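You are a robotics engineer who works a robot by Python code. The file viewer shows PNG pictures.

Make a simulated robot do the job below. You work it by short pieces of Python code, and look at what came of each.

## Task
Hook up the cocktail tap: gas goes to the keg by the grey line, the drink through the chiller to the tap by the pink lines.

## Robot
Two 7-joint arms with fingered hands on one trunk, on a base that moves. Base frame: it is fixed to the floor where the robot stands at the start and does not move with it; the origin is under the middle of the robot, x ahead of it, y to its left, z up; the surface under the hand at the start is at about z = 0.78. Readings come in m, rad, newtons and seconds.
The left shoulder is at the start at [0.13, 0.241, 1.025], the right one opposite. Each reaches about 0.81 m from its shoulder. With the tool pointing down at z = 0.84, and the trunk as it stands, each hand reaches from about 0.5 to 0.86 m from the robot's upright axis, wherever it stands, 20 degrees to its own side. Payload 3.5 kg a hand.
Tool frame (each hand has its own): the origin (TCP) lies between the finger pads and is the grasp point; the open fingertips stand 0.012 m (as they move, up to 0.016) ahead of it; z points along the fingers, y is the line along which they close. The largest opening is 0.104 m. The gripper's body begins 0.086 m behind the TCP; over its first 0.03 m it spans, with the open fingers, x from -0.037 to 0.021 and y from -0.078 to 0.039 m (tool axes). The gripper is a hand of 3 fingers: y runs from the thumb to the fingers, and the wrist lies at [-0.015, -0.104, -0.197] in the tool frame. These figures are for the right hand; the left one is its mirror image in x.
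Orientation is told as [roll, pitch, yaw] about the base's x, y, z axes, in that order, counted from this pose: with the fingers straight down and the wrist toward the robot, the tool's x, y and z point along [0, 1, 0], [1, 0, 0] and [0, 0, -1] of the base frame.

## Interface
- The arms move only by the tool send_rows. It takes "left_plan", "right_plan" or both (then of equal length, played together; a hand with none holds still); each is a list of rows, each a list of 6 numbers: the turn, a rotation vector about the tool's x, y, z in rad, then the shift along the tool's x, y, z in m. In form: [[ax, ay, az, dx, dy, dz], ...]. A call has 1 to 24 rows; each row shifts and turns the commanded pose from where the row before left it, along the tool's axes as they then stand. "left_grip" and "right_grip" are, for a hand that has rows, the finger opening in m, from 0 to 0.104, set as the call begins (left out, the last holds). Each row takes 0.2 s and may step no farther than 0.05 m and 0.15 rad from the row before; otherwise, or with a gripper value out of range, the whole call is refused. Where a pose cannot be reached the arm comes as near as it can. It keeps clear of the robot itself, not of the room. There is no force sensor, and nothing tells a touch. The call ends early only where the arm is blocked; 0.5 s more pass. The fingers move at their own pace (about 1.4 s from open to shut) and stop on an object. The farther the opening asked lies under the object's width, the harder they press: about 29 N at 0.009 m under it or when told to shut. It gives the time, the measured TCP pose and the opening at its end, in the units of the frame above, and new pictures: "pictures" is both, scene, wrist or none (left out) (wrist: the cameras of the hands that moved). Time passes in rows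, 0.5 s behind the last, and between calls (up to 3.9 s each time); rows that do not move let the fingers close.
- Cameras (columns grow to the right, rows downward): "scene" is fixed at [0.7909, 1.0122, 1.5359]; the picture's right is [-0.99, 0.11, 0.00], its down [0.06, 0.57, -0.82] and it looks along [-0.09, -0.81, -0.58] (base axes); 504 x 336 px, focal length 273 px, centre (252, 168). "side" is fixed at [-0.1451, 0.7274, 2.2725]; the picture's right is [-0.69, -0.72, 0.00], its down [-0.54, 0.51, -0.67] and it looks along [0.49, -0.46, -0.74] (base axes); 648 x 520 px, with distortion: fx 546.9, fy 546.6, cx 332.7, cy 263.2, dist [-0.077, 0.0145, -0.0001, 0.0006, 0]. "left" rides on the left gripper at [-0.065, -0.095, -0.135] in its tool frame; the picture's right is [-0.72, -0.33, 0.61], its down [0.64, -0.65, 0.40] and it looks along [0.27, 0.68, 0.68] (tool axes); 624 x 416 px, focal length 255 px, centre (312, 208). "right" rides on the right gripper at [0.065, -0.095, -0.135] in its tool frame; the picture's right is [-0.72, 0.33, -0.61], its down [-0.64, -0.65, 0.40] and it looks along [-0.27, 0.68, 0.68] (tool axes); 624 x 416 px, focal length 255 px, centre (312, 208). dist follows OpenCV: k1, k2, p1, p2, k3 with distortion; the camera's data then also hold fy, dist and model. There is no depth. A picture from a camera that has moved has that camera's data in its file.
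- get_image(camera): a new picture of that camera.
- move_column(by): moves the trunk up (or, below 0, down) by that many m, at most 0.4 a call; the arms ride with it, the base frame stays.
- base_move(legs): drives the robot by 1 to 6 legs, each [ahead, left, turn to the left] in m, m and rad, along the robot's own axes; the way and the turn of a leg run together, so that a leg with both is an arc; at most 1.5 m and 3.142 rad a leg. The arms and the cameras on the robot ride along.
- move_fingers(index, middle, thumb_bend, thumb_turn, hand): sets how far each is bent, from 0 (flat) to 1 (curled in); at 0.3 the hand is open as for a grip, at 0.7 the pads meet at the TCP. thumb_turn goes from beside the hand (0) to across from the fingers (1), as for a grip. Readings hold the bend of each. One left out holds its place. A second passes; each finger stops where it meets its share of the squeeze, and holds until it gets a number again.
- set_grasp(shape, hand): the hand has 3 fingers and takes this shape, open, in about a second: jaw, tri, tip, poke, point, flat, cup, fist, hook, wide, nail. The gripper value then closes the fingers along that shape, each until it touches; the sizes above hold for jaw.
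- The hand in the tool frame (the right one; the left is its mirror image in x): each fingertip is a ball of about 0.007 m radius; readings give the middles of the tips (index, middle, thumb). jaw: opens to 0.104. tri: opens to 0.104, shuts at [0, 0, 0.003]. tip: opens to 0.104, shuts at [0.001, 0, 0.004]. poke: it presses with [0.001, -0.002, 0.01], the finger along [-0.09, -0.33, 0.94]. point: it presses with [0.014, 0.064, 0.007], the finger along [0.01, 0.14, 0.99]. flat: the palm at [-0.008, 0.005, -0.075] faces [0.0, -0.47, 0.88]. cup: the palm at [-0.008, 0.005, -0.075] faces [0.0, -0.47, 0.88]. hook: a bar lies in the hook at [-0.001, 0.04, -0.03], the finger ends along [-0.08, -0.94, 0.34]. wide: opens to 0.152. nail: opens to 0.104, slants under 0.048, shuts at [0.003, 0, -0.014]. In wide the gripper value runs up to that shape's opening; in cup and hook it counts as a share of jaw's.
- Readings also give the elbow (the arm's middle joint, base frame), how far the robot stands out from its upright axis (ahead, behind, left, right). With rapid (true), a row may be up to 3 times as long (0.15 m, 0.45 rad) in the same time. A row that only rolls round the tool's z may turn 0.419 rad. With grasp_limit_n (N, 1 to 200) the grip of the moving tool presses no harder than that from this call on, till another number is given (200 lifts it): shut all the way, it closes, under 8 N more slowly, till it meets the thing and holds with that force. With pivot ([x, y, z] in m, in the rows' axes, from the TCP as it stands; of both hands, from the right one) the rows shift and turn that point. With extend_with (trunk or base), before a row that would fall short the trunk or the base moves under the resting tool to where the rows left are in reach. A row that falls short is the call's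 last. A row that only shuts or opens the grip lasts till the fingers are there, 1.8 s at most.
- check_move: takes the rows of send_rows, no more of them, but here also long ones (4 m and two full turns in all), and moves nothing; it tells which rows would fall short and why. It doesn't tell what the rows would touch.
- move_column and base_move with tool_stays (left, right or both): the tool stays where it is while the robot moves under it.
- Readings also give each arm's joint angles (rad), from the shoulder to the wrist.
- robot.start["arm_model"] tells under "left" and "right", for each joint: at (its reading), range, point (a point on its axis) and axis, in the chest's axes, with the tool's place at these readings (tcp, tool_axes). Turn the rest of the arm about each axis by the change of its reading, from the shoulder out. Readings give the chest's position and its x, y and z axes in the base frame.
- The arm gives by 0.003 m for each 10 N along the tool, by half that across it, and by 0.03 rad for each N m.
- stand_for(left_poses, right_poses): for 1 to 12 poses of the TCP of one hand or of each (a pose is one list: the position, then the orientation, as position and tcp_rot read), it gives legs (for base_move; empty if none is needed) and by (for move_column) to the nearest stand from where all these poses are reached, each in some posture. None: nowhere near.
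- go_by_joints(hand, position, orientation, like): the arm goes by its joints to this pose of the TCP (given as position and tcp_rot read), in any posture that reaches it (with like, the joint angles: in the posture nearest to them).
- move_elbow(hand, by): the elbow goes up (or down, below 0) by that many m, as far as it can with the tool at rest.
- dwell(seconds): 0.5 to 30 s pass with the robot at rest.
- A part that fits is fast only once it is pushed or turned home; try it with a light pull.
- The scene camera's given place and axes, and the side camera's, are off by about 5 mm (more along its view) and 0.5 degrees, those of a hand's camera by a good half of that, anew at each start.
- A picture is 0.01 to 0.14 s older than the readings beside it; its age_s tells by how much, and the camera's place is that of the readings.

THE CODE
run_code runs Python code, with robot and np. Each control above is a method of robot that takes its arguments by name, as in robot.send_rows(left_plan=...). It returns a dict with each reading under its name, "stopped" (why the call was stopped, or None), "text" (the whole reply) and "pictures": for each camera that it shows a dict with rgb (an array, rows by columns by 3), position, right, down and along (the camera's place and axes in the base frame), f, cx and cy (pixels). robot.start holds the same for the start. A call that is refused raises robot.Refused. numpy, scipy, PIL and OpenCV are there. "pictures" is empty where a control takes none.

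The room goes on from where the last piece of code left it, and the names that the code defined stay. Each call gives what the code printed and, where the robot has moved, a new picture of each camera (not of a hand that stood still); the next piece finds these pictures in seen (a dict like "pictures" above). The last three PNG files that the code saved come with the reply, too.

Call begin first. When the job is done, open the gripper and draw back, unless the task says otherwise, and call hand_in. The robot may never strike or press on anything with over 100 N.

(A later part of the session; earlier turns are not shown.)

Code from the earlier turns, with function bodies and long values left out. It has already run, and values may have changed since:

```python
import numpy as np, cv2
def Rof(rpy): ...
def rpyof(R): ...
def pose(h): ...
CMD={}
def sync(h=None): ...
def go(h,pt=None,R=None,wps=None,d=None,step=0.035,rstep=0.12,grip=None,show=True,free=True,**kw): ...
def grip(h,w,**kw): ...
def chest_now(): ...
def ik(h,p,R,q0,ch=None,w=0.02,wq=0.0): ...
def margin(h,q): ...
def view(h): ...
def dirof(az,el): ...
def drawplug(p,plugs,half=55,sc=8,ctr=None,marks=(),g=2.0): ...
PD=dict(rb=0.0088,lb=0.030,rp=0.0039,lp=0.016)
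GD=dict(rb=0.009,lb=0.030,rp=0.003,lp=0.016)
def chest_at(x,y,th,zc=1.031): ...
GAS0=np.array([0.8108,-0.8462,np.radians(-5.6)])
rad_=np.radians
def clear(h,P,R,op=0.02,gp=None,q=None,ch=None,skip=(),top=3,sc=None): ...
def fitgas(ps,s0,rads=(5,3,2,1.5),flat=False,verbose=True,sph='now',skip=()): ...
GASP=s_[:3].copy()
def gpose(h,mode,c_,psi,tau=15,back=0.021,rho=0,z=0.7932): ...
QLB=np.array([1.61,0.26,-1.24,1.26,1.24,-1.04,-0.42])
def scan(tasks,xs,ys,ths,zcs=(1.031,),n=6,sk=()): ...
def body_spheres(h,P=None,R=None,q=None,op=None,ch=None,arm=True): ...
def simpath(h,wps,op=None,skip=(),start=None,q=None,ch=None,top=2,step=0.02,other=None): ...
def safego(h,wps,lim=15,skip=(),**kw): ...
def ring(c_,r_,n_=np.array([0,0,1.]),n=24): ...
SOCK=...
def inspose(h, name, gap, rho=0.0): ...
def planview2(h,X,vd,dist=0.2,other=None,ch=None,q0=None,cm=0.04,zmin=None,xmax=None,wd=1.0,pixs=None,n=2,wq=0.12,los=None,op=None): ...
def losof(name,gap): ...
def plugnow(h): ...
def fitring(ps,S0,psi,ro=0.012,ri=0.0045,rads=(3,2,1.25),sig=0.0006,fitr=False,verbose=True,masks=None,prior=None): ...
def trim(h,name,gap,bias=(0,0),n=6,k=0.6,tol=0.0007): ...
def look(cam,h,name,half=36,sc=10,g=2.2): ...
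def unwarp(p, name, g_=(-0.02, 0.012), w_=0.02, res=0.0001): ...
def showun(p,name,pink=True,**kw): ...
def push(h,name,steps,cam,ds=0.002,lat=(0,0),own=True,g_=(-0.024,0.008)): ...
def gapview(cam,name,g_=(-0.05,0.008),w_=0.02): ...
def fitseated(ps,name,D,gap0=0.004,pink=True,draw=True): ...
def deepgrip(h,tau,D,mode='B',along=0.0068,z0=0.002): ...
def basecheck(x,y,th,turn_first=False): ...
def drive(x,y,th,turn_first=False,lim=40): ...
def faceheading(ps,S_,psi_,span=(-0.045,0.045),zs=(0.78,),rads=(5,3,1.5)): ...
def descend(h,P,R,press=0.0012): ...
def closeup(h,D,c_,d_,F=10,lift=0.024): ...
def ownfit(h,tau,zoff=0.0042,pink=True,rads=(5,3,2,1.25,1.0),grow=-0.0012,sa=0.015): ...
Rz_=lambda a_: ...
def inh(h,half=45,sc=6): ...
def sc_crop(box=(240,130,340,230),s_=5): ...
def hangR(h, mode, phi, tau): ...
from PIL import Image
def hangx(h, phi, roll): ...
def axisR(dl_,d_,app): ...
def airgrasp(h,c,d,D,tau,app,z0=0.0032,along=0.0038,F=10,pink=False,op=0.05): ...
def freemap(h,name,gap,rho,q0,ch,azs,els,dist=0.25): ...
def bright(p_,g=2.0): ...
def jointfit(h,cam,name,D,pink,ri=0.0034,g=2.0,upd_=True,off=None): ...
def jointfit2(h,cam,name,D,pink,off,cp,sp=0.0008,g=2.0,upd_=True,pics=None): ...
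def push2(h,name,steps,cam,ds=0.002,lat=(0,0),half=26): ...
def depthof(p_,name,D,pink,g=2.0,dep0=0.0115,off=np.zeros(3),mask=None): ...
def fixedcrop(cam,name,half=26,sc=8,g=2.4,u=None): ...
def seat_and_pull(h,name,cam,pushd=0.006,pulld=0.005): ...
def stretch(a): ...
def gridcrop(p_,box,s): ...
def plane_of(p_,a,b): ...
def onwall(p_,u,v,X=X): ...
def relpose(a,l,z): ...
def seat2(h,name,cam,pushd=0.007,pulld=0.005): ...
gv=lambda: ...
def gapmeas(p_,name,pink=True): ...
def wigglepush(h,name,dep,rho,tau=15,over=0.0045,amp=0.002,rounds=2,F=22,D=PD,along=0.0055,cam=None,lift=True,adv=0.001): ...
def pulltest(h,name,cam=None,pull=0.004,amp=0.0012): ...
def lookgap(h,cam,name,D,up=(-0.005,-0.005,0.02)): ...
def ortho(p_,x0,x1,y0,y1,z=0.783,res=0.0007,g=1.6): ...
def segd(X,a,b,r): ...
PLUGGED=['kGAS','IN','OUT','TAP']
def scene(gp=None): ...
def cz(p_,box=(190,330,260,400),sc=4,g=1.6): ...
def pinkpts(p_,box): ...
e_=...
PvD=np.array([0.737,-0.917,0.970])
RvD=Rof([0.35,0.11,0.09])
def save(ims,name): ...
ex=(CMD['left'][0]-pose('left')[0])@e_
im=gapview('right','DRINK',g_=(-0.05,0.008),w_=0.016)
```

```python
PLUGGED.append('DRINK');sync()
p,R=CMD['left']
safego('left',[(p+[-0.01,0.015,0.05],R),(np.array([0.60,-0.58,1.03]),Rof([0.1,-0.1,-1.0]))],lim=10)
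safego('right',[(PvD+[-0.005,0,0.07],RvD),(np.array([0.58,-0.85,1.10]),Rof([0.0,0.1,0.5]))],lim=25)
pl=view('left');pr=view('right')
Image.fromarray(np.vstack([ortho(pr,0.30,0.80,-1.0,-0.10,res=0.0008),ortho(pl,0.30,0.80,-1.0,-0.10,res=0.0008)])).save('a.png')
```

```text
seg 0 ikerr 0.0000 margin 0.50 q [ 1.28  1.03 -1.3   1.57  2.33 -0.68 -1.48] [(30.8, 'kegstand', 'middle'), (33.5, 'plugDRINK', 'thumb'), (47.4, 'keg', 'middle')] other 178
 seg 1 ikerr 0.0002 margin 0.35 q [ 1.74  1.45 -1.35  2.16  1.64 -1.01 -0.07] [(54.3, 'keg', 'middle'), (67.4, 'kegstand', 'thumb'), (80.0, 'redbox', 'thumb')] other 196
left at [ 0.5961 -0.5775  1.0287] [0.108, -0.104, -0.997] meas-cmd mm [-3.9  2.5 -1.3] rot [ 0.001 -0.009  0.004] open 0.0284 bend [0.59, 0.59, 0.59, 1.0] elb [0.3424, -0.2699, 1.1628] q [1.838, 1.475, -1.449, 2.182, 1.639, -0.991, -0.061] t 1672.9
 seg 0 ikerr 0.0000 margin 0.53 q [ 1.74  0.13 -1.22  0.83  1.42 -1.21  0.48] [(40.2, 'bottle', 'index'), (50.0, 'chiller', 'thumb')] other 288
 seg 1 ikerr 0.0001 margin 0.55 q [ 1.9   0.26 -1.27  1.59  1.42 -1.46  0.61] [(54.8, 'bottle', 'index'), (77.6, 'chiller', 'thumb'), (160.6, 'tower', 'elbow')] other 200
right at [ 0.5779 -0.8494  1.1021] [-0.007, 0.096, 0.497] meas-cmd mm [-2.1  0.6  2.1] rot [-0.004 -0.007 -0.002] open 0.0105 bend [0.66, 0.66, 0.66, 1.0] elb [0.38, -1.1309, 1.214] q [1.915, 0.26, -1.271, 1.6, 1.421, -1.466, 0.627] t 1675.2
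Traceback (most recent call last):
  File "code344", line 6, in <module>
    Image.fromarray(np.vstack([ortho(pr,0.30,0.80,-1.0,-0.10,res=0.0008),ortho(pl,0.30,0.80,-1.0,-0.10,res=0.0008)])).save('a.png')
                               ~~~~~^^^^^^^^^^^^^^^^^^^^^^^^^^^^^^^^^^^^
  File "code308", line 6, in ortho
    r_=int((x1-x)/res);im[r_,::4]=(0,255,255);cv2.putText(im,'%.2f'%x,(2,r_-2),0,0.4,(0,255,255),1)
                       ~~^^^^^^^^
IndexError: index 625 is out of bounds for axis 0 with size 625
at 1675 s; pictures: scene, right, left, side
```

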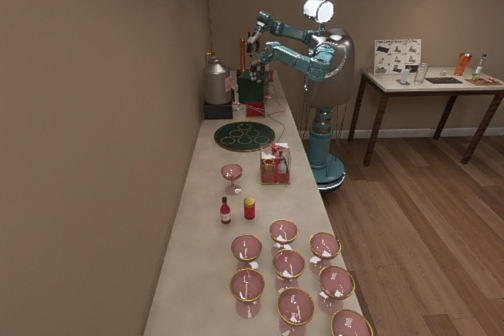

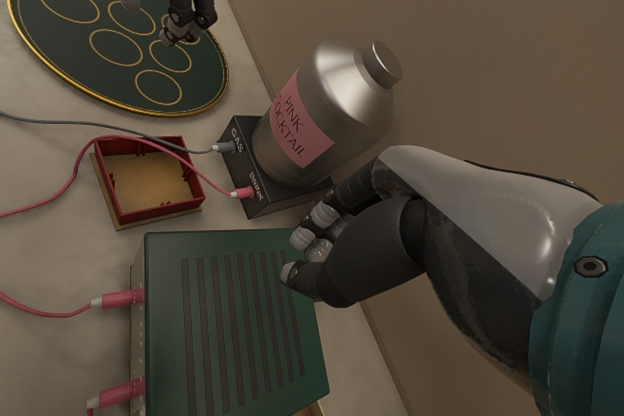

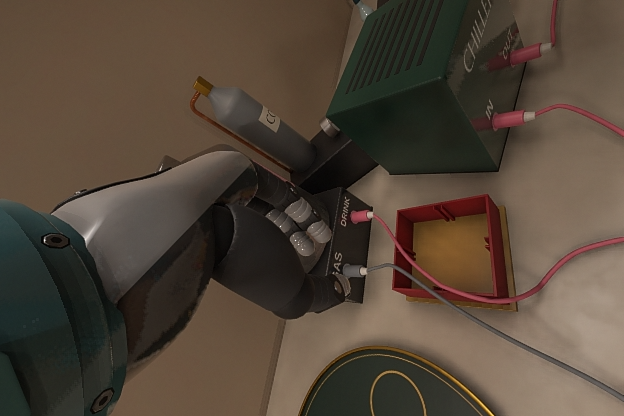

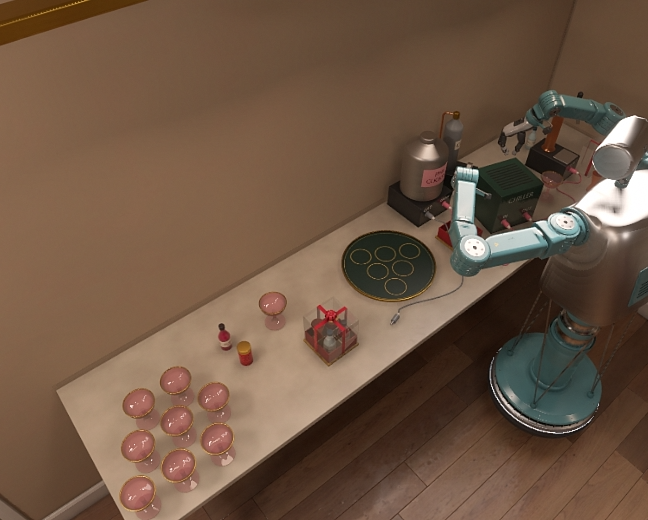

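```python
print(GAS0,GASP,np.round(GASP[:2]-GAS0[:2],4),np.degrees(GASP[2]-GAS0[2]))
res=[]
for h in('left','right'):
  for mode in('B','A'):
    for tau in(-10,0,6,12,17):
      for rho in(-60,-50,-40,-30,-15,0,15,30,45):
        deepgrip(h,tau,GD,mode,along=0.004,z0=0.0038);o=[]
        for gap in(0.006,-0.011):
            P,R=inspose(h,'GAS',gap,rho);cl=clear(h,P,R,0.014,top=4)
            o+=[c for c in cl if not(c[1]=='gasstand' and c[2] in('middle','index','thumb') and c[0]>3)]
        res.append((min(o),h,mode,tau,rho))
for h in('left','right'):
  for mode in('B','A'):
    for tau in(-10,0,6,12,17):
        r=sorted([x for x in res if x[1:4]==(h,mode,tau)],reverse=True)[:3];print(h,mode,tau,[(x[4],x[0]) for x in r])
```

```text
[ 0.8108 -0.8462 -0.0977] [ 0.8176 -0.8869  0.3597] [ 0.0068 -0.0407] 26.210296530164968
left B -10 [(-50, (-6.0, 'gasstand', 'middle')), (-40, (-6.2, 'gasstand', 'middle')), (-60, (-6.4, 'gasstand', 'middle'))]
left B 0 [(-40, (1.7, 'gasstand', 'middle')), (-50, (1.7, 'gasstand', 'middle')), (-60, (1.6, 'gasstand', 'middle'))]
left B 6 [(-40, (17.8, 'chiller', 'camera')), (-30, (15.3, 'chiller', 'thumb')), (-60, (13.5, 'chiller', 'camera'))]
left B 12 [(-40, (10.9, 'chiller', 'camera')), (-50, (7.4, 'chiller', 'camera')), (-30, (5.2, 'chiller', 'flange'))]
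left B 17 [(-40, (4.3, 'chiller', 'camera')), (-50, (1.9, 'chiller', 'camera')), (-60, (-3.9, 'chiller', 'camera'))]
left A -10 [(-50, (2.3, 'gasstand', 'index')), (-60, (2.1, 'gasstand', 'index')), (-40, (1.2, 'gasstand', 'thumb'))]
left A 0 [(-50, (11.8, 'chiller', 'middle')), (-60, (9.9, 'rack', 'heel')), (-40, (8.6, 'chiller', 'middle'))]
left A 6 [(-50, (10.3, 'chiller', 'middle')), (-40, (7.0, 'chiller', 'middle')), (-30, (1.2, 'chiller', 'middle'))]
left A 12 [(-50, (5.4, 'rack', 'wrist')), (-40, (3.6, 'chiller', 'middle')), (-30, (-2.1, 'chiller', 'middle'))]
left A 17 [(-40, (0.7, 'chiller', 'middle')), (-50, (-4.3, 'rack', 'wrist')), (-30, (-4.8, 'chiller', 'middle'))]
right B -10 [(-60, (-0.7, 'gasstand', 'middle')), (-50, (-0.8, 'gasstand', 'middle')), (-40, (-0.9, 'gasstand', 'middle'))]
right B 0 [(-40, (13.7, 'chiller', 'index')), (-30, (3.0, 'gasstand', 'middle')), (-15, (2.2, 'chiller', 'index'))]
right B 6 [(-40, (12.4, 'chiller', 'index')), (-30, (7.0, 'chiller', 'index')), (-15, (-0.9, 'chiller', 'index'))]
right B 12 [(-40, (9.2, 'chiller', 'index')), (-30, (3.7, 'chiller', 'index')), (-15, (-3.9, 'chiller', 'index'))]
right B 17 [(-40, (6.4, 'chiller', 'index')), (-30, (1.0, 'chiller', 'index')), (-15, (-7.9, 'chiller', 'index'))]
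right A -10 [(-60, (-3.5, 'gasstand', 'index')), (-50, (-3.7, 'gasstand', 'index')), (-40, (-4.6, 'gasstand', 'index'))]
right A 0 [(-50, (21.5, 'chiller', 'thumb')), (-40, (20.1, 'chiller', 'flange')), (-60, (17.9, 'rack', 'middle'))]
right A 6 [(-50, (21.5, 'chiller', 'thumb')), (-60, (13.5, 'rack', 'middle')), (-40, (7.5, 'chiller', 'flange'))]
right A 12 [(-60, (11.4, 'rack', 'middle')), (-50, (9.9, 'chiller', 'flange')), (-40, (-5.4, 'chiller', 'flange'))]
right A 17 [(-60, (10.0, 'rack', 'middle')), (-50, (-1.2, 'chiller', 'flange')), (-40, (-15.8, 'chiller', 'flange'))]
at 1675 s; pictures: none, as the robot has not moved
```

```python
deepgrip('left',7,GD,'B',along=0.004,z0=0.0038);PL_,RL_=inspose('left','GAS',-0.010,-40);print(np.round(PL_,3),np.round(rpyof(RL_),2))
oL=scan([('left',PL_,RL_,QLB)],(0.0,0.06),(-1.15,-1.05,-0.95,-0.85),(-0.3,-0.15,0.0),zcs=(1.16,1.26),n=8)
for o in oL[:5]: print(clear('left',PL_,RL_,0.014,q=np.array(o[2][0]),ch=chest_at(*o[1]),top=4))
deepgrip('right',4,GD,'A',along=0.001,z0=0.0038);PR_,RR_=inspose('right','GAS',-0.010,-50);print(np.round(PR_,3),np.round(rpyof(RR_),2))
oR=scan([('right',PR_,RR_,np.array([1.3,0.9,-1.4,1.2,0.9,-1.0,1.9]))],(0.0,0.06),(-1.0,-0.9,-0.8,-0.7,-0.6),(-0.4,-0.2,0.0,0.2),zcs=(1.16,1.26),n=8)
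for o in oR[:5]: print(clear('right',PR_,RR_,0.014,q=np.array(o[2][0]),ch=chest_at(*o[1]),top=4))
```

```text
[ 0.71  -0.93   0.833] [ 0.12  0.7  -1.21]
(0.59, (0.06, -1.05, -0.3, 1.16), [[1.53, 0.51, -1.53, 0.98, 1.34, -1.42, -0.5]])
(0.55, (0.06, -0.95, -0.3, 1.16), [[1.52, 0.15, -1.45, 0.58, 1.27, -1.44, -0.54]])
(0.49, (0.06, -1.05, -0.15, 1.16), [[1.52, 0.13, -1.42, 0.53, 1.24, -1.42, -0.73]])
(0.28, (0.0, -1.15, -0.3, 1.16), [[1.5, 0.38, -1.19, 0.31, 1.14, -1.39, -1.06]])
[(6.5, 'gasstand', 'middle'), (16.7, 'chiller', 'camera'), (33.3, 'table', 'index'), (36.3, 'gauge', 'thumb')]
[(6.5, 'gasstand', 'middle'), (16.7, 'chiller', 'camera'), (33.3, 'table', 'index'), (36.3, 'gauge', 'thumb')]
[(6.5, 'gasstand', 'middle'), (16.7, 'chiller', 'camera'), (33.3, 'table', 'index'), (36.3, 'gauge', 'thumb')]
[(6.5, 'gasstand', 'middle'), (16.7, 'chiller', 'camera'), (33.3, 'table', 'index'), (36.3, 'gauge', 'thumb')]
[ 0.714 -0.929  0.832] [ 0.07  0.87 -1.21]
(0.66, (0.06, -0.9, 0.2, 1.16), [[1.44, 0.4, -1.35, 0.84, 1.5, -1.35, 1.85]])
(0.65, (0.06, -0.8, 0.2, 1.16), [[1.42, 0.63, -1.34, 0.94, 1.56, -1.36, 1.72]])
(0.61, (0.06, -0.7, 0.2, 1.16), [[1.4, 0.77, -1.31, 0.85, 1.61, -1.4, 1.49]])
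(0.43, (0.06, -0.6, 0.2, 1.16), [[1.4, 0.75, -1.18, 0.46, 1.55, -1.48, 1.11]])
(0.37, (0.06, -1.0, 0.2, 1.16), [[1.47, 0.02, -1.25, 0.4, 1.4, -1.34, 1.78]])
[(5.9, 'gasstand', 'index'), (28.0, 'table', 'middle'), (28.4, 'gauge', 'thumb'), (35.9, 'chiller', 'thumb')]
[(5.9, 'gasstand', 'index'), (28.0, 'table', 'middle'), (28.4, 'gauge', 'thumb'), (35.9, 'chiller', 'thumb')]
[(5.9, 'gasstand', 'index'), (28.0, 'table', 'middle'), (28.4, 'gauge', 'thumb'), (35.9, 'chiller', 'thumb')]
[(5.9, 'gasstand', 'index'), (28.0, 'table', 'middle'), (28.4, 'gauge', 'thumb'), (35.9, 'chiller', 'thumb')]
[(5.9, 'gasstand', 'index'), (28.0, 'table', 'middle'), (28.4, 'gauge', 'thumb'), (35.9, 'chiller', 'thumb')]
at 1675 s; pictures: none, as the robot has not moved
```

```python
chR=chest_at(0.06,-0.8,0.2,1.16);chL=chest_at(0.06,-1.05,-0.3,1.16)
azs=(-88,-80,-70,-60,-45,-30,0,30,45,60,70,80,88);els=(-10,-20,-30,-40,-50,-60,-70,-80)
deepgrip('right',4,GD,'A',along=0.001,z0=0.0038);freemap('right','GAS',0.004,-50,[1.42,0.63,-1.34,0.94,1.56,-1.36,1.72],chR,azs,els)
deepgrip('left',7,GD,'B',along=0.004,z0=0.0038);freemap('left','GAS',0.004,-40,[1.53,0.51,-1.53,0.98,1.34,-1.42,-0.5],chL,azs,els)
```

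```text
rho -50 gap 0.004         -88  -80  -70  -60  -45  -30    0   30   45   60   70   80   88
el  -10               ..x  xxx  xxx  xxx  xxx  xxx  xxx  ...  ...  xxx  xxx  ..x  ...
el  -20               ..x  xxx  xxx  xxx  xxx  xxx  xxx  ...  ...  xxx  xxx  ..x  ...
el  -30               ..x  xxx  xxx  xxx  xxx  xxx  xxx  ...  x..  xxx  xxx  ..x  ...
el  -40               ..x  xxx  xxx  xxx  xxx  xxx  xxx  ...  xxx  xxx  xxx  ..x  ...
el  -50               ..x  xxx  xxx  xxx  xxx  xxx  xxx  xx.  xxx  xxx  xxx  ...  ...
el  -60               ...  ...  xxx  xxx  xxx  xxx  ..x  xxx  xxx  xxx  xxx  ...  ...
el  -70               ...  ...  ...  ...  ...  ...  ...  xxx  xxx  xxx  ...  x..  xxx
el  -80               ...  ...  ...  ...  ...  ...  ...  ...  ...  ...  ...  ...  ...
rho -40 gap 0.004         -88  -80  -70  -60  -45  -30    0   30   45   60   70   80   88
el  -10               ..x  xxx  xxx  xxx  xxx  xxx  xxx  ...  xxx  xxx  xxx  ..x  ...
el  -20               ..x  xxx  xxx  xxx  xxx  xxx  xxx  ...  xx.  xxx  xxx  ..x  ...
el  -30               ..x  xxx  xxx  xxx  xxx  xxx  xxx  ...  xx.  xxx  xxx  ..x  ...
el  -40               ..x  xxx  xxx  xxx  xxx  xxx  xxx  ...  xxx  xxx  xxx  ..x  ...
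el  -50               ..x  xxx  xxx  xxx  xxx  xxx  xxx  xxx  xxx  xxx  xxx  ..x  ...
el  -60               ...  ...  xxx  xxx  xxx  xxx  xxx  xxx  xxx  xxx  xxx  ..x  ...
el  -70               ...  ...  ...  ...  ...  ...  ...  xxx  xxx  xxx  xxx  xxx  ...
el  -80               ...  ...  ...  ...  ...  ...  ..x  xxx  xxx  xxx  ..x  xxx  xxx
at 1675 s; pictures: none, as the robot has not moved
```

```python
STG=(0.06,-0.80,0.2)
if drive(*STG):
    sync()
    S_,psi_=SOCK['GAS'];e_=dirof(psi_,0)
    deepgrip('right',4,GD,'A',along=0.001,z0=0.0038);Pg,Rg=inspose('right','GAS',0.004,-50)
    qG,er,_=ik('right',Pg,Rg,np.array([1.42,0.63,-1.34,0.94,1.56,-1.36,1.72]),chest_now());print(np.round(qG,2),margin('right',qG).min(),clear('right',Pg,Rg,0.014,q=qG,top=5))
    O_=body_spheres('right',Pg,Rg,qG,0.014,chest_now());VS=[]
    for az,el in((-80,-62),(-70,-68)):
        VS+=planview2('left',S_-0.006*e_,dirof(psi_+rad_(az),rad_(el)),dist=0.28,other=O_,q0=np.array([1.6,0.3,-1.4,1.0,1.4,-0.8,-0.5]),los=losof('GAS',0.004),n=5,cm=0.04,wd=4,op=0.01,pixs=[(173,220),(120,320),(110,120),(120,220),(230,90),(380,80)])
```

```text
base path [(123, 'chiller'), (127, 'keg'), (146, 'tower')]
t 1677.5 stopped None base [0.0614, -0.8015, 0.202] trunk [-0.25, 0.504]
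  left [0.4453, -0.4222, 1.0294] [0.101, -0.102, -0.561] open 0.0284 elb [0.0888, -0.2523, 1.16] q [1.841, 1.471, -1.443, 2.178, 1.649, -1.0, -0.061]
  right [0.5444, -0.6769, 1.1013] [-0.002, 0.099, 0.931] open 0.0105 elb [0.4832, -1.0138, 1.212] q [1.913, 0.258, -1.271, 1.592, 1.424, -1.466, 0.621]
[ 1.42  0.7  -1.37  1.08  1.57 -1.35  1.79] 0.6578122007278804 [(19.9, 'gasstand', 'index'), (25.3, 'chiller', 'thumb'), (28.0, 'table', 'middle'), (28.4, 'rack', 'middle'), (41.7, 'gauge', 'thumb')]
view left P [ 0.642 -0.75   0.917] rpy [-0.1   0.53  0.44] q [ 1.72 -0.17 -1.57  0.68  1.49 -1.42  1.15] pix [516. 122.] dist 0.297 az/el [-59. -61.] cost 0.13 occ [0 0 0] [(39.2, 'chiller', 'thumb'), (39.4, 'keg', 'palm')] other 166
view left P [ 0.663 -0.756  0.929] rpy [-0.31  0.38  0.6 ] q [ 1.75 -0.   -1.64  1.05  1.35 -1.24  1.66] pix [515. 221.] dist 0.316 az/el [-59. -61.] cost 0.21 occ [0 0 0] [(37.0, 'keg', 'index'), (37.9, 'chiller', 'thumb')] other 169
view left P [ 0.597 -0.92   1.061] rpy [-1.89  1.11 -0.49] q [ 1.51  0.04 -1.31  1.18  2.03 -0.83  1.78] pix [231.  69.] dist 0.366 az/el [-61. -62.] cost 0.66 occ [0 0 0] [(38.8, 'chiller', 'middle'), (123.6, 'keg', 'wrist')] other 79
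view left P [ 0.628 -0.752  0.944] rpy [-0.25  0.63 -0.02] q [ 1.74 -0.23 -1.54  0.43  1.71 -1.47  0.58] pix [411.  91.] dist 0.336 az/el [-58. -60.] cost 1.19 occ [0 0 1] [(37.9, 'chiller', 'thumb'), (40.5, 'keg', 'palm')] other 176
view left P [ 0.664 -0.76   0.948] rpy [-0.43  0.38  0.45] q [ 1.69  0.08 -1.49  1.13  1.29 -1.21  1.55] pix [473. 221.] dist 0.342 az/el [-58. -60.] cost 1.24 occ [0 0 1] [(35.3, 'keg', 'index'), (37.5, 'chiller', 'thumb')] other 171
view left P [ 0.651 -0.752  0.952] rpy [0.02 0.4  0.4 ] q [ 1.8  -0.28 -1.62  0.55  1.44 -1.48  1.03] pix [518. 124.] dist 0.312 az/el [-49. -67.] cost 0.32 occ [0 0 0] [(37.6, 'keg', 'palm'), (38.6, 'chiller', 'thumb')] other 151
view left P [ 0.669 -0.76   0.97 ] rpy [-0.19  0.25  0.55] q [ 1.82 -0.1  -1.59  0.97  1.27 -1.38  1.53] pix [520. 222.] dist 0.335 az/el [-49. -67.] cost 0.38 occ [0 0 0] [(37.2, 'keg', 'index'), (37.9, 'chiller', 'thumb')] other 168
view left P [ 0.617 -0.962  1.058] rpy [-1.72  1.21 -0.14] q [ 1.65 -0.06 -1.47  1.16  1.86 -0.67  2.22] pix [237.  70.] dist 0.358 az/el [-51. -68.] cost 0.58 occ [0 0 0] [(37.9, 'chiller', 'middle'), (147.6, 'gauge', 'index')] other 38
view left P [ 0.67  -0.775  0.993] rpy [-0.28  0.3   0.4 ] q [ 1.81 -0.07 -1.49  0.96  1.31 -1.33  1.39] pix [467. 221.] dist 0.364 az/el [-49. -67.] cost 0.66 occ [0 0 0] [(35.2, 'chiller', 'thumb'), (38.2, 'keg', 'index')] other 179
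view left P [ 0.588 -0.933  1.041] rpy [0.29 1.26 2.02] q [ 1.94 -0.11 -1.7   1.12  2.16 -0.98  2.67] pix [396.  76.] dist 0.362 az/el [-51. -68.] cost 0.79 occ [0 0 0] [(36.8, 'chiller', 'middle'), (154.4, 'keg', 'camera')] other 78
at 1677 s; pictures: scene, right, left, side
```

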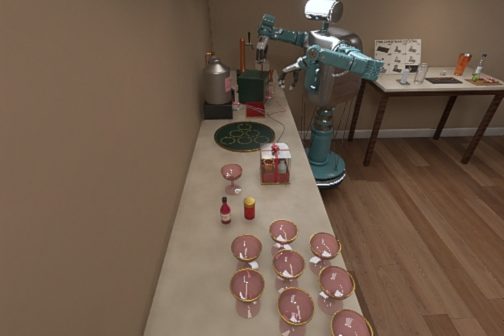

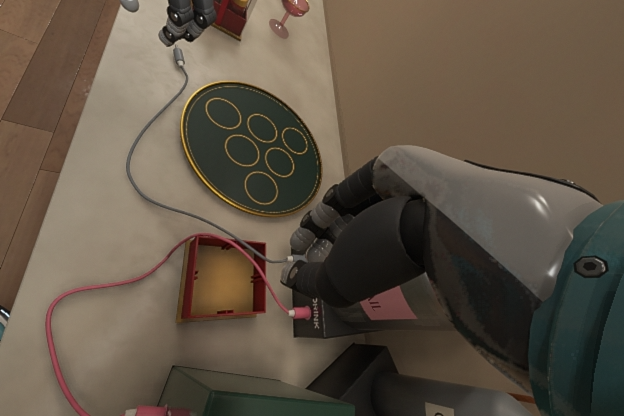

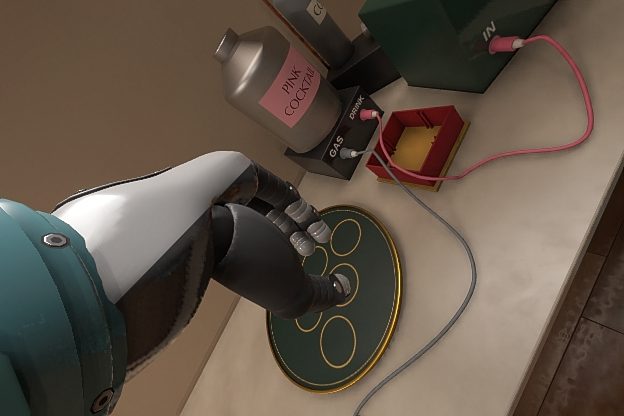

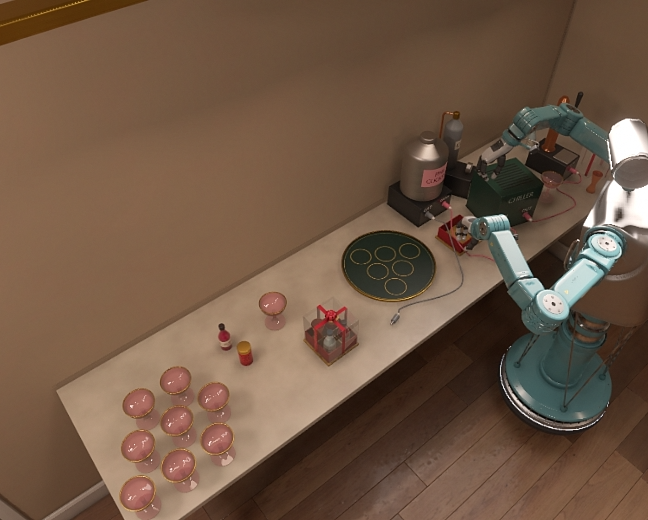

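```python
rl=np.r_[ring(S_-0.001*e_,0.01,e_,n=4)]
VR=[]
for az,el in((50,-45),(45,-30),(20,-70)):
    VR+=planview2('right',S_,dirof(psi_+rad_(az),rad_(el)),dist=0.24,q0=np.array([1.5,0.3,-1.2,1.0,1.6,-0.8,0.0]),los=rl,n=2,cm=0.04,wd=3,op=0.01,pixs=[(173,220),(120,320),(110,120),(230,90),(380,80),(480,200)])
```

```text
view right P [ 0.767 -1.082  0.849] rpy [0.22 0.08 0.34] q [ 1.29  0.88 -1.09  0.94  1.57 -0.97 -0.16] pix [110. 120.] dist 0.240 az/el [ 71. -45.] cost 0.00 occ [0 0 0 0] [(53.3, 'rack', 'thumb'), (54.6, 'table', 'middle')] other 371
view right P [ 0.782 -1.055  0.861] rpy [-0.09  0.13  0.99] q [ 1.44  0.69 -1.14  0.72  1.59 -1.14 -0.92] pix [230.  90.] dist 0.240 az/el [ 71. -45.] cost 0.01 occ [0 0 0 0] [(51.9, 'gasstand', 'index'), (68.1, 'table', 'index')] other 371
view right P [ 0.776 -1.081  0.833] rpy [ 0.26 -0.25  0.41] q [ 0.93  0.88 -0.64  1.01  1.68 -0.77 -0.54] pix [110. 120.] dist 0.240 az/el [ 66. -30.] cost 0.01 occ [0 0 0 0] [(40.0, 'table', 'thumb'), (43.2, 'tower', 'forearm')] other 371
view right P [ 0.769 -1.063  0.832] rpy [-0.04 -0.13  0.91] q [ 1.13  0.81 -0.82  0.91  1.66 -0.98 -0.96] pix [230.  90.] dist 0.240 az/el [ 66. -30.] cost 0.01 occ [0 0 0 0] [(40.0, 'table', 'thumb'), (49.4, 'rack', 'thumb')] other 371
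view right P [ 0.784 -1.017  0.929] rpy [-0.46  0.54  0.9 ] q [ 1.71  0.55 -1.55  0.94  1.24 -1.31 -0.53] pix [230.  90.] dist 0.240 az/el [ 41. -70.] cost 0.01 occ [0 0 0 0] [(39.1, 'bottle', 'palm'), (40.0, 'gauge', 'index')] other 371
view right P [ 0.759 -0.864  0.962] rpy [-0.28 -0.09  1.63] q [ 1.63  0.59 -1.35  0.97  1.98 -1.1  -1.27] pix [118. 320.] dist 0.249 az/el [ 40. -70.] cost 0.03 occ [0 0 0 0] [(39.4, 'gauge', 'thumb'), (40.0, 'bottle', 'middle')] other 371
at 1677 s; pictures: none, as the robot has not moved
```

```python
pics=[]
Ra=Rof([-0.09,0.13,0.99]);Pa=np.array([0.775,-1.058,0.875])
Rb=Rof([0.22,0.08,0.34]);Pb=np.array([0.767,-1.082,0.86])
if safego('right',[(np.array([0.66,-1.0,1.06]),Ra),(Pa+[-0.01,0,0.10],Ra),(Pa,Ra)],lim=30):
    pics.append(view('right'))
    if safego('right',[(Pb,Rb)],lim=30): pics.append(view('right'))
    S2=fitring([bright(p_,2) for p_ in pics],S_,psi_,ri=0.0034,sig=0.0009);print(np.round((S2-S_)*1000,1))
    save([drawplug(p_,[],half=40,sc=8,g=2.4,ctr=S_,marks=[ring(S2,0.012,e_)]) for p_ in pics],'a.png')
```

```text
seg 0 ikerr 0.0000 margin 0.54 q [ 1.77  1.02 -1.21  1.61  1.63 -1.43 -0.23] [(72.9, 'tower', 'elbow'), (82.7, 'chiller', 'index'), (138.1, 'keg', 'middle')] other 218
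 seg 1 ikerr 0.0001 margin 0.60 q [ 1.65  0.82 -1.24  0.95  1.63 -1.3  -0.73] [(67.3, 'tower', 'forearm'), (76.5, 'chiller', 'index'), (109.7, 'wall', 'middle')] other 371
 seg 2 ikerr 0.0000 margin 0.74 q [ 1.48  0.75 -1.24  0.82  1.65 -1.13 -0.86] [(57.7, 'gasstand', 'index'), (77.0, 'rack', 'thumb'), (79.6, 'tower', 'forearm')] other 371
right at [ 0.774  -1.0571  0.875 ] [-0.089, 0.132, 0.989] meas-cmd mm [-1.   0.9 -0. ] rot [-0.001  0.002 -0.001] open 0.0105 bend [0.66, 0.66, 0.66, 1.0] elb [0.452, -1.1591, 1.095] q [1.459, 0.756, -1.192, 0.833, 1.614, -1.14, -0.855] t 1681.5
 seg 0 ikerr 0.0001 margin 0.80 q [ 1.35  0.9  -1.16  0.95  1.61 -0.97 -0.14] [(57.7, 'tower', 'forearm'), (58.7, 'rack', 'thumb'), (62.0, 'gasstand', 'index')] other 371
right at [ 0.7681 -1.0801  0.8604] [0.221, 0.078, 0.339] meas-cmd mm [1.1 1.9 0.4] rot [ 0.002 -0.002 -0.001] open 0.0105 bend [0.66, 0.66, 0.66, 1.0] elb [0.4269, -1.1956, 1.0853] q [1.361, 0.888, -1.183, 0.934, 1.63, -0.965, -0.152] t 1683.2
ring [ 0.7329 -0.9185  0.8292] r [0.012  0.0034] n [72, 72] med 0.21 [[0.2, -0.1, 0.2], [-0.3, 0.1, -0.2]]
[-0.5  0.1 -0.8]
at 1683 s; pictures: scene, right, side, a.png
```

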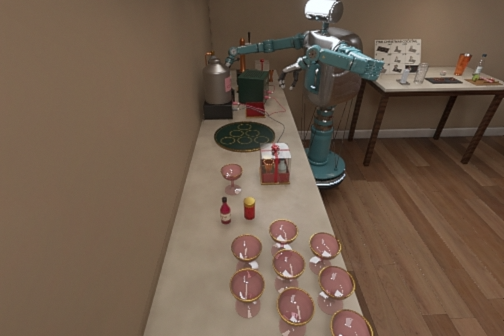

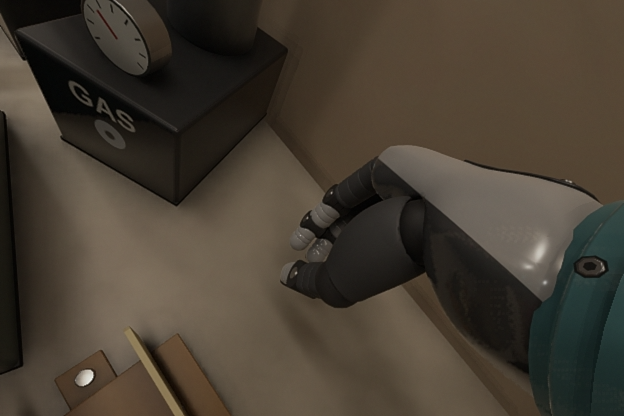

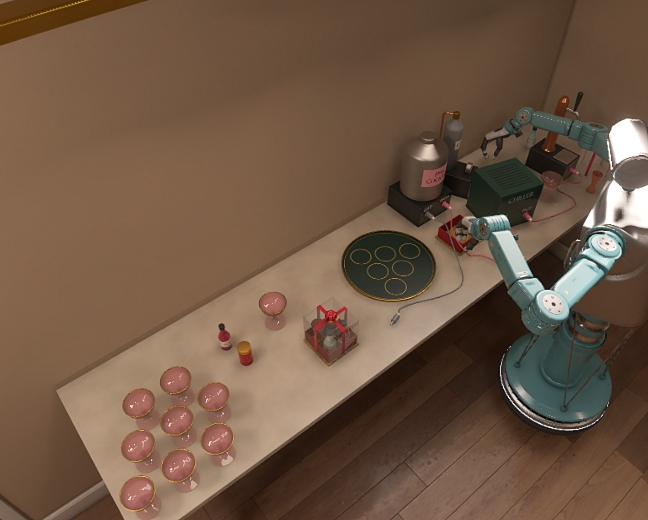

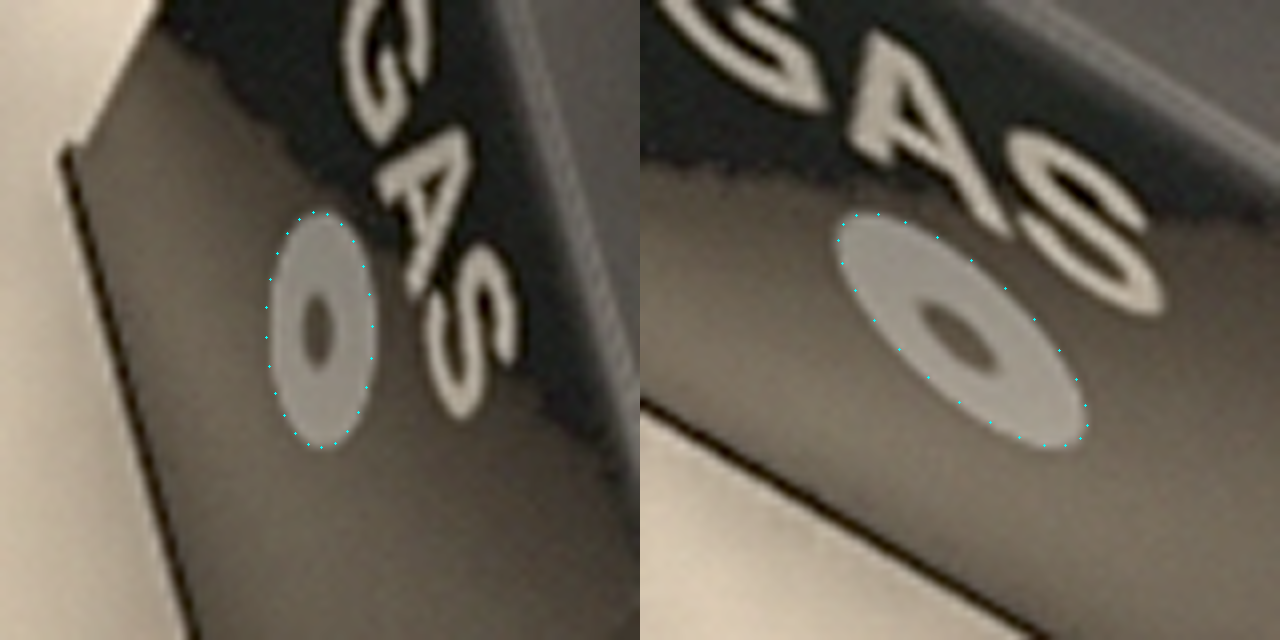

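```python
go('right',Pb+[-0.02,0.02,0.08],Rb,show=False);pics.append(view('right'))
S2=fitring([bright(p_,2) for p_ in pics],S_,psi_,ri=0.0034,sig=0.0009,prior=lambda X:(X[2]-0.8299)/0.0004);print(np.round((S2-S_)*1000,1))
g_,_=fitgas(pics,GASP,flat=True,skip=('b1','b2'))
for rho in(-50,-55):
  Pg,Rg=inspose('right','GAS',0.010,rho)
  for off_ in([0,0,0.17],[0.012,-0.03,0.17],[0.0,-0.06,0.17]):
    print(rho,off_);simpath('right',[(Pg+np.array(off_)*0.5,Rg),(Pg,Rg)],start=(Pg+off_,Rg),q=qG,op=0.014,step=0.01,top=3)
```

```text
ring [ 0.733  -0.9186  0.8298] r [0.012  0.0034] n [72, 72, 72] med 0.21 [[0.0, -0.2, -0.1], [-0.5, -0.1, -0.6], [0.4, 0.3, 0.1]]
[-0.3  0.  -0.2]
gas shift mm [  6.  -41.9] turn 26.4 tilt [-0.  0.] lift {'FL': 2.5, 'FR': 2.5, 'BL': 2.5, 'BR': 2.5} n 292 res 0.35
-50 [0, 0, 0.17]
 seg 0 ikerr 0.0001 margin 0.35 q [ 1.57  0.78 -1.36  1.21  1.63 -1.5   1.88] [(20.7, 'chiller', 'thumb'), (42.8, 'gasstand', 'index'), (45.6, 'gauge', 'index'), (86.6, 'bottle', 'camera')] other 371
 seg 1 ikerr 0.0000 margin 0.53 q [ 1.43  0.73 -1.4   1.13  1.59 -1.33  1.81] [(20.7, 'chiller', 'thumb'), (25.8, 'rack', 'middle'), (25.9, 'gasstand', 'index'), (45.6, 'gauge', 'index')] other 371
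-50 [0.012, -0.03, 0.17]
 seg 0 ikerr 0.0001 margin 0.34 q [ 1.57  0.78 -1.35  1.17  1.63 -1.5   1.83] [(31.6, 'chiller', 'thumb'), (42.5, 'gasstand', 'index'), (46.8, 'gauge', 'index'), (87.5, 'tower', 'elbow')] other 371
 seg 1 ikerr 0.0000 margin 0.52 q [ 1.43  0.73 -1.39  1.13  1.59 -1.33  1.81] [(20.7, 'chiller', 'thumb'), (25.8, 'rack', 'middle'), (25.9, 'gasstand', 'index'), (46.2, 'gauge', 'index')] other 371
-50 [0.0, -0.06, 0.17]
 seg 0 ikerr 0.0001 margin 0.33 q [ 1.56  0.83 -1.35  1.21  1.64 -1.51  1.82] [(31.1, 'chiller', 'thumb'), (50.6, 'gasstand', 'index'), (59.3, 'gauge', 'index'), (77.7, 'tower', 'elbow')] other 371
 seg 1 ikerr 0.0000 margin 0.52 q [ 1.43  0.73 -1.39  1.13  1.59 -1.33  1.81] [(20.7, 'chiller', 'thumb'), (25.8, 'rack', 'middle'), (25.9, 'gasstand', 'index'), (56.2, 'gauge', 'index')] other 371
-55 [0, 0, 0.17]
 seg 0 ikerr 0.0001 margin 0.37 q [ 1.53  0.78 -1.32  1.16  1.69 -1.49  1.82] [(21.4, 'chiller', 'thumb'), (41.2, 'gasstand', 'index'), (45.5, 'gauge', 'index'), (87.5, 'tower', 'elbow')] other 371
 seg 1 ikerr 0.0000 margin 0.54 q [ 1.4   0.73 -1.35  1.06  1.66 -1.33  1.72] [(20.2, 'rack', 'middle'), (21.4, 'chiller', 'thumb'), (25.7, 'table', 'middle'), (25.9, 'gasstand', 'index')] other 371
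-55 [0.012, -0.03, 0.17]
 seg 0 ikerr 0.0001 margin 0.34 q [ 1.54  0.79 -1.32  1.11  1.69 -1.5   1.76] [(32.2, 'chiller', 'thumb'), (41.0, 'gasstand', 'index'), (46.7, 'gauge', 'index'), (86.6, 'tower', 'elbow')] other 371
 seg 1 ikerr 0.0000 margin 0.53 q [ 1.39  0.73 -1.35  1.06  1.66 -1.33  1.72] [(20.2, 'rack', 'middle'), (21.4, 'chiller', 'thumb'), (25.7, 'table', 'middle'), (25.9, 'gasstand', 'index')] other 371
-55 [0.0, -0.06, 0.17]
 seg 0 ikerr 0.0001 margin 0.33 q [ 1.53  0.83 -1.32  1.15  1.7  -1.5   1.75] [(31.8, 'chiller', 'thumb'), (49.3, 'gasstand', 'index'), (59.1, 'gauge', 'index'), (77.2, 'tower', 'forearm')] other 371
 seg 1 ikerr 0.0000 margin 0.52 q [ 1.4   0.73 -1.35  1.06  1.66 -1.33  1.72] [(20.2, 'rack', 'middle'), (21.4, 'chiller', 'thumb'), (25.7, 'table', 'middle'), (27.1, 'gasstand', 'index')] other 371
at 1684 s; pictures: scene, right, side
```

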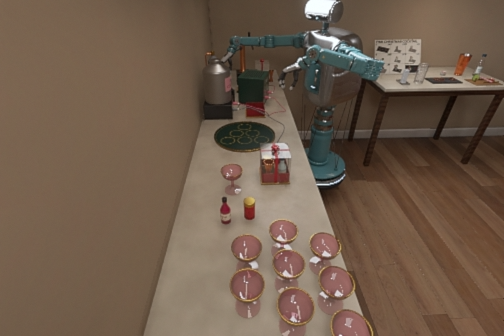

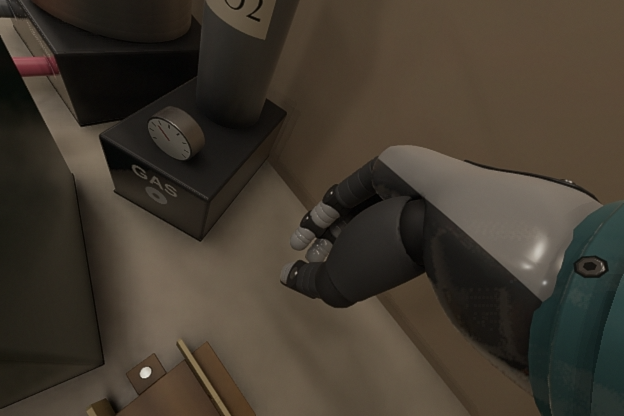

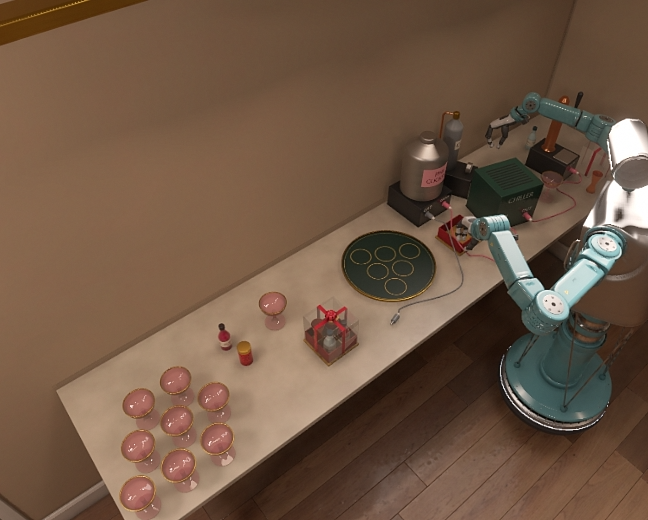

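```python
SOCK['GAS']=(S2.copy(),float(g_[2]));GASP=np.array([0.8172,-0.8877,g_[2]]);S_,psi_=SOCK['GAS'];e_=dirof(psi_,0)
Pg,Rg=inspose('right','GAS',0.010,-50)
Pup=Pg+[0.0,-0.04,0.18]
Rmid=Rof([0.1,0.45,-0.45])
ok=safego('right',[(np.array([0.72,-1.0,1.02]),Rmid),(Pup,Rg),(Pg+[0.003,-0.018,0.085],Rg),(Pg,Rg)],lim=17,grip=0.014)
if ok:
    PvG=np.array([0.651,-0.752,0.955]);RvG=Rof([0.02,0.4,0.4])
    ok=safego('left',[(np.array([0.58,-0.68,1.04]),RvG),(PvG,RvG)],lim=30,grip=0.01)
    pl=view('left');pr=view('right')
    save([drawplug(p_,[(*plugnow('right'),GD)],half=hf,sc=sc_,g=2.4,ctr=S_-0.02*e_,marks=[ring(S_,0.012,e_)]) for p_,hf,sc_ in((pr,60,6),(pl,36,10))],'a.png')
```

```text
seg 0 ikerr 0.0001 margin 0.33 q [ 1.77  0.75 -1.3   1.17  1.34 -1.68  1.08] [(56.3, 'tower', 'forearm'), (79.8, 'chiller', 'thumb')] other 371
 seg 1 ikerr 0.0000 margin 0.26 q [ 1.69  0.82 -1.23  1.18  1.64 -1.73  1.83] [(47.7, 'chiller', 'middle'), (81.5, 'tower', 'elbow')] other 371
 seg 2 ikerr 0.0000 margin 0.31 q [ 1.53  0.79 -1.29  1.19  1.6  -1.53  1.83] [(30.3, 'chiller', 'thumb'), (45.7, 'gasstand', 'index'), (54.1, 'gauge', 'index')] other 371
 seg 3 ikerr 0.0000 margin 0.51 q [ 1.39  0.73 -1.33  1.13  1.55 -1.36  1.8 ] [(21.2, 'chiller', 'thumb'), (25.5, 'gasstand', 'index')] other 371
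right at [ 0.697  -0.9365  0.8359] [0.069, 0.873, -1.204] meas-cmd mm [ 2.5 -0.2  3.7] rot [0.    0.001 0.004] open 0.0143 bend [0.65, 0.65, 0.65, 1.0] elb [0.4528, -1.1496, 1.0694] q [1.367, 0.714, -1.26, 1.112, 1.504, -1.398, 1.796] t 1689.0
 seg 0 ikerr 0.0001 margin 0.32 q [ 1.99  0.18 -1.56  1.31  1.55 -1.64  1.31] [(102.0, 'keg', 'index'), (109.6, 'chiller', 'thumb'), (184.9, 'redbox', 'index')] other 277
 seg 1 ikerr 0.0003 margin 0.13 q [ 1.82 -0.27 -1.64  0.58  1.46 -1.47  1.05] [(34.6, 'chiller', 'thumb'), (38.2, 'keg', 'palm')] other 153
left at [ 0.6535 -0.7519  0.9533] [0.019, 0.401, 0.399] meas-cmd mm [ 2.5  0.1 -1.7] rot [-0.001  0.001 -0.001] open 0.0093 bend [0.66, 0.66, 0.67, 1.0] elb [0.3893, -0.6104, 1.1656] q [1.798, -0.304, -1.597, 0.517, 1.417, -1.482, 1.014] t 1692.4
at 1692 s; pictures: scene, right, left, side, a.png
```

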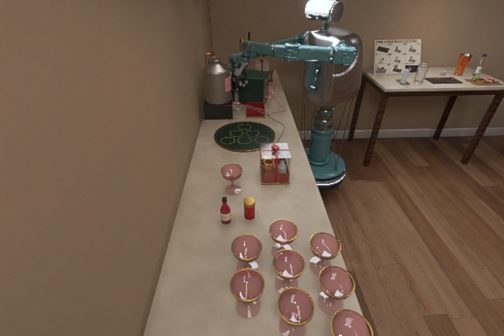

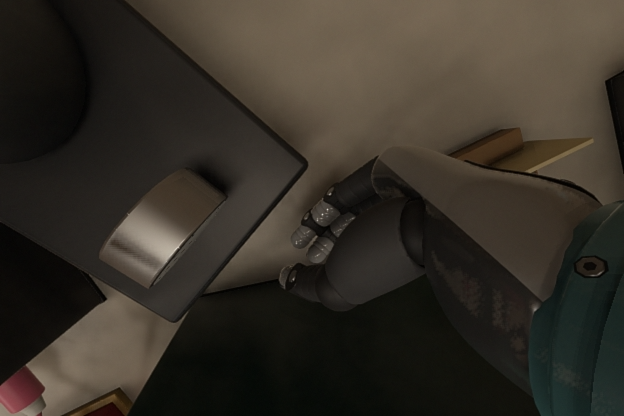

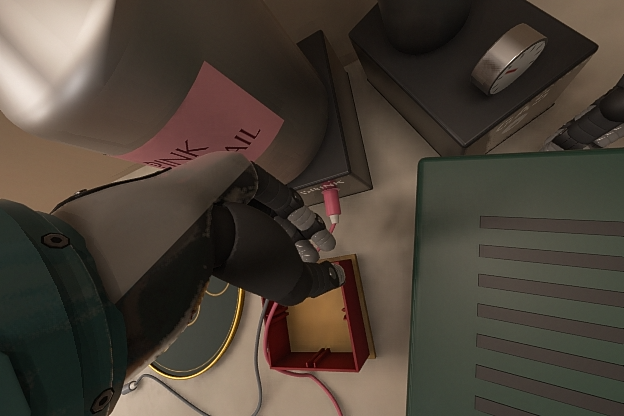

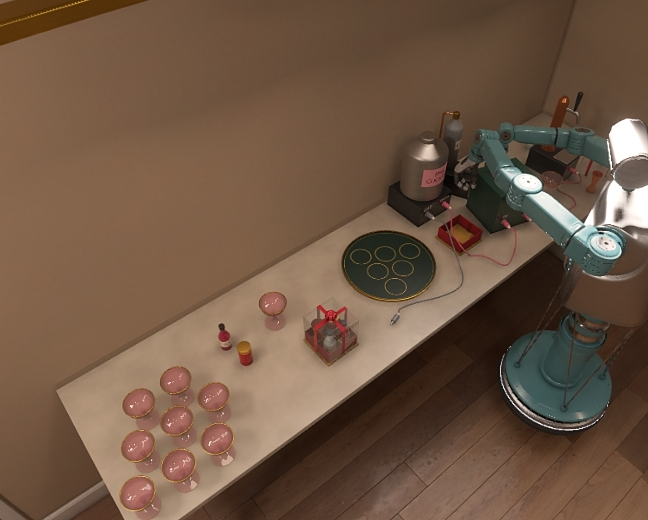

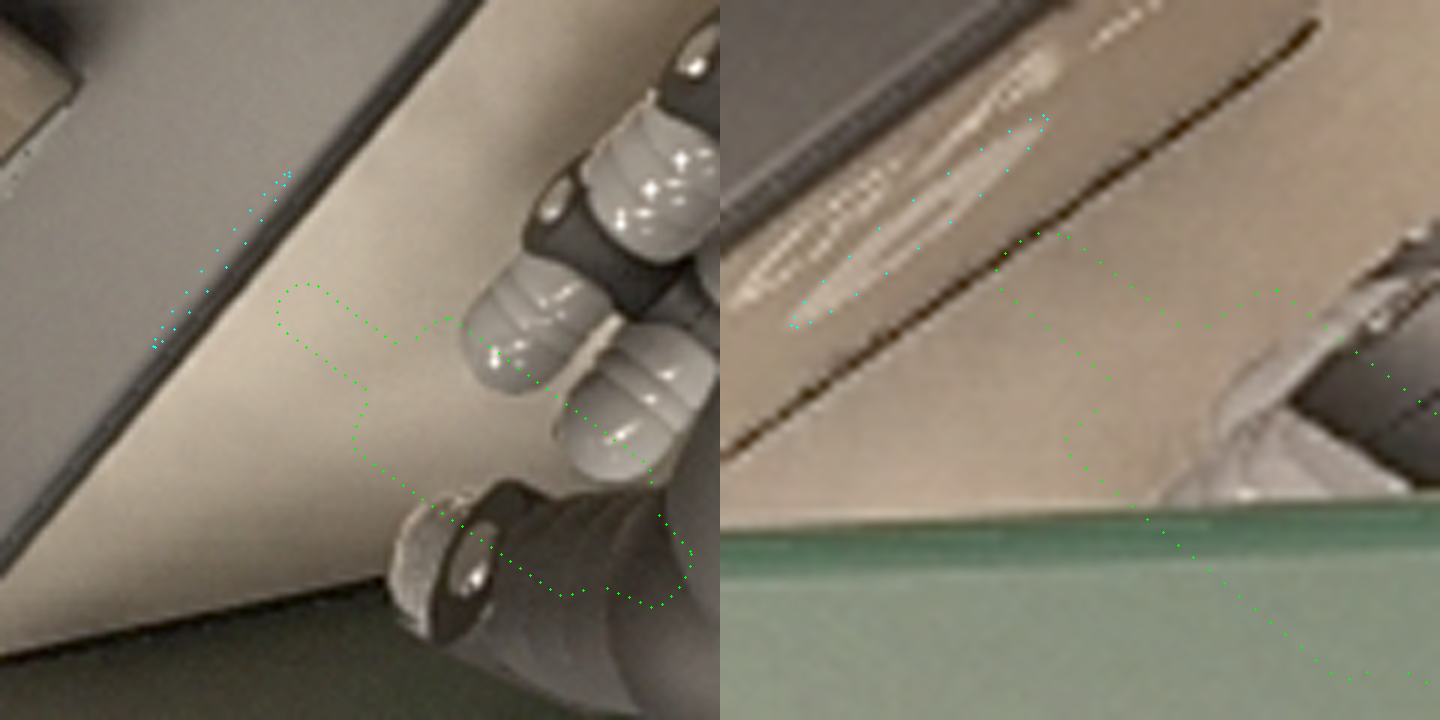

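```python
safego('left',[(np.array([0.58,-0.68,1.04]),RvG),(np.array([0.50,-0.45,1.10]),Rof([0.05,0.1,0.0]))],lim=30)
Pcar=np.array([0.66,-0.88,1.035]);Rcar=Rof([0.07,0.5,-0.7])
safego('right',[(Pg+[0.003,-0.018,0.085],Rg),(Pup,Rg),(Pcar,Rcar)],lim=17)
Pp,Rp=gpose('right','A',(0.503,-0.185,0.789),rad_(107),tau=4,back=0.016,z=0.7925);print(np.round(rpyof(Rp),2),clear('right',Pp,Rp,0.026))
out=scan([('right',Pp,Rp,np.array([1.3,0.5,-1.2,1.3,1.2,-0.9,0.0]))],(-0.12,-0.04,0.04),(-0.45,-0.35,-0.25,-0.15),(0.2,),zcs=(1.16,),n=12)
```

```text
seg 0 ikerr 0.0002 margin 0.21 q [ 1.97  0.17 -1.53  1.31  1.52 -1.66  1.31] [(44.6, 'keg', 'index'), (47.7, 'chiller', 'thumb')] other 169
 seg 1 ikerr 0.0000 margin 0.35 q [ 2.07  1.02 -1.45  1.94  1.49 -1.5   0.71] [(112.2, 'keg', 'index'), (126.0, 'chiller', 'thumb'), (231.6, 'redbox', 'index')] other 295
left at [ 0.4979 -0.4509  1.1026] [0.054, 0.095, -0.002] meas-cmd mm [-2.1 -0.9  2.6] rot [ 0.004 -0.005 -0.002] open 0.0093 bend [0.66, 0.66, 0.67, 1.0] elb [0.2078, -0.2804, 1.2128] q [2.033, 1.025, -1.401, 1.953, 1.47, -1.522, 0.71] t 1695.3
 seg 0 ikerr 0.0000 margin 0.46 q [ 1.5   0.78 -1.25  1.17  1.57 -1.54  1.82] [(22.8, 'chiller', 'thumb'), (25.8, 'gasstand', 'index')] other 371
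 seg 1 ikerr 0.0000 margin 0.28 q [ 1.68  0.82 -1.23  1.17  1.63 -1.73  1.83] [(30.4, 'chiller', 'thumb'), (54.0, 'gauge', 'index'), (82.4, 'tower', 'elbow')] other 371
 seg 2 ikerr 0.0000 margin 0.22 q [ 1.84  0.6  -1.38  1.39  1.45 -1.78  1.7 ] [(39.8, 'chiller', 'middle'), (85.7, 'tower', 'elbow'), (95.6, 'bottle', 'index')] other 359
right at [ 0.6572 -0.8792  1.0371] [0.069, 0.492, -0.699] meas-cmd mm [-2.8  0.8  2.1] rot [-0.006 -0.006  0.001] open 0.0143 bend [0.65, 0.65, 0.65, 1.0] elb [0.4761, -1.1138, 1.1797] q [1.799, 0.593, -1.318, 1.4, 1.405, -1.826, 1.705] t 1698.1
[0.07 0.   0.3 ] [(0.7, 'table', 'middle'), (43.6, 'tray', 'middle'), (128.9, 'gift', 'index')]
(0.95, (-0.12, -0.15, 0.2, 1.16), [[1.09, 0.59, -1.16, 1.54, 0.62, -1.06, 0.88]])
(0.75, (-0.04, -0.25, 0.2, 1.16), [[1.14, 0.41, -1.35, 1.68, 0.45, -1.26, 1.21]])
(0.71, (-0.12, -0.25, 0.2, 1.16), [[1.19, 0.31, -1.27, 1.32, 0.56, -1.08, 0.98]])
(0.63, (-0.04, -0.15, 0.2, 1.16), [[1.02, 0.71, -1.23, 1.88, 0.49, -1.19, 1.11]])
(0.57, (0.04, -0.25, 0.2, 1.16), [[1.11, 0.44, -1.45, 1.95, 0.36, -1.43, 1.41]])
(0.51, (0.04, -0.35, 0.2, 1.16), [[1.19, 0.11, -1.51, 1.62, 0.39, -1.42, 1.46]])
(0.49, (-0.04, -0.35, 0.2, 1.16), [[1.23, 0.09, -1.43, 1.34, 0.47, -1.23, 1.26]])
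(0.37, (-0.12, -0.35, 0.2, 1.16), [[1.3, -0.03, -1.38, 0.9, 0.61, -1.0, 1.02]])
(0.35, (0.04, -0.15, 0.2, 1.16), [[0.94, 0.76, -1.29, 2.16, 0.34, -1.34, 1.28]])
(0.16, (0.04, -0.45, 0.2, 1.16), [[1.22, -0.24, -1.51, 1.14, 0.42, -1.3, 1.41]])
(0.07, (-0.04, -0.45, 0.2, 1.16), [[1.3, -0.33, -1.47, 0.73, 0.55, -1.05, 1.2]])
at 1698 s; pictures: scene, right, left, side
```

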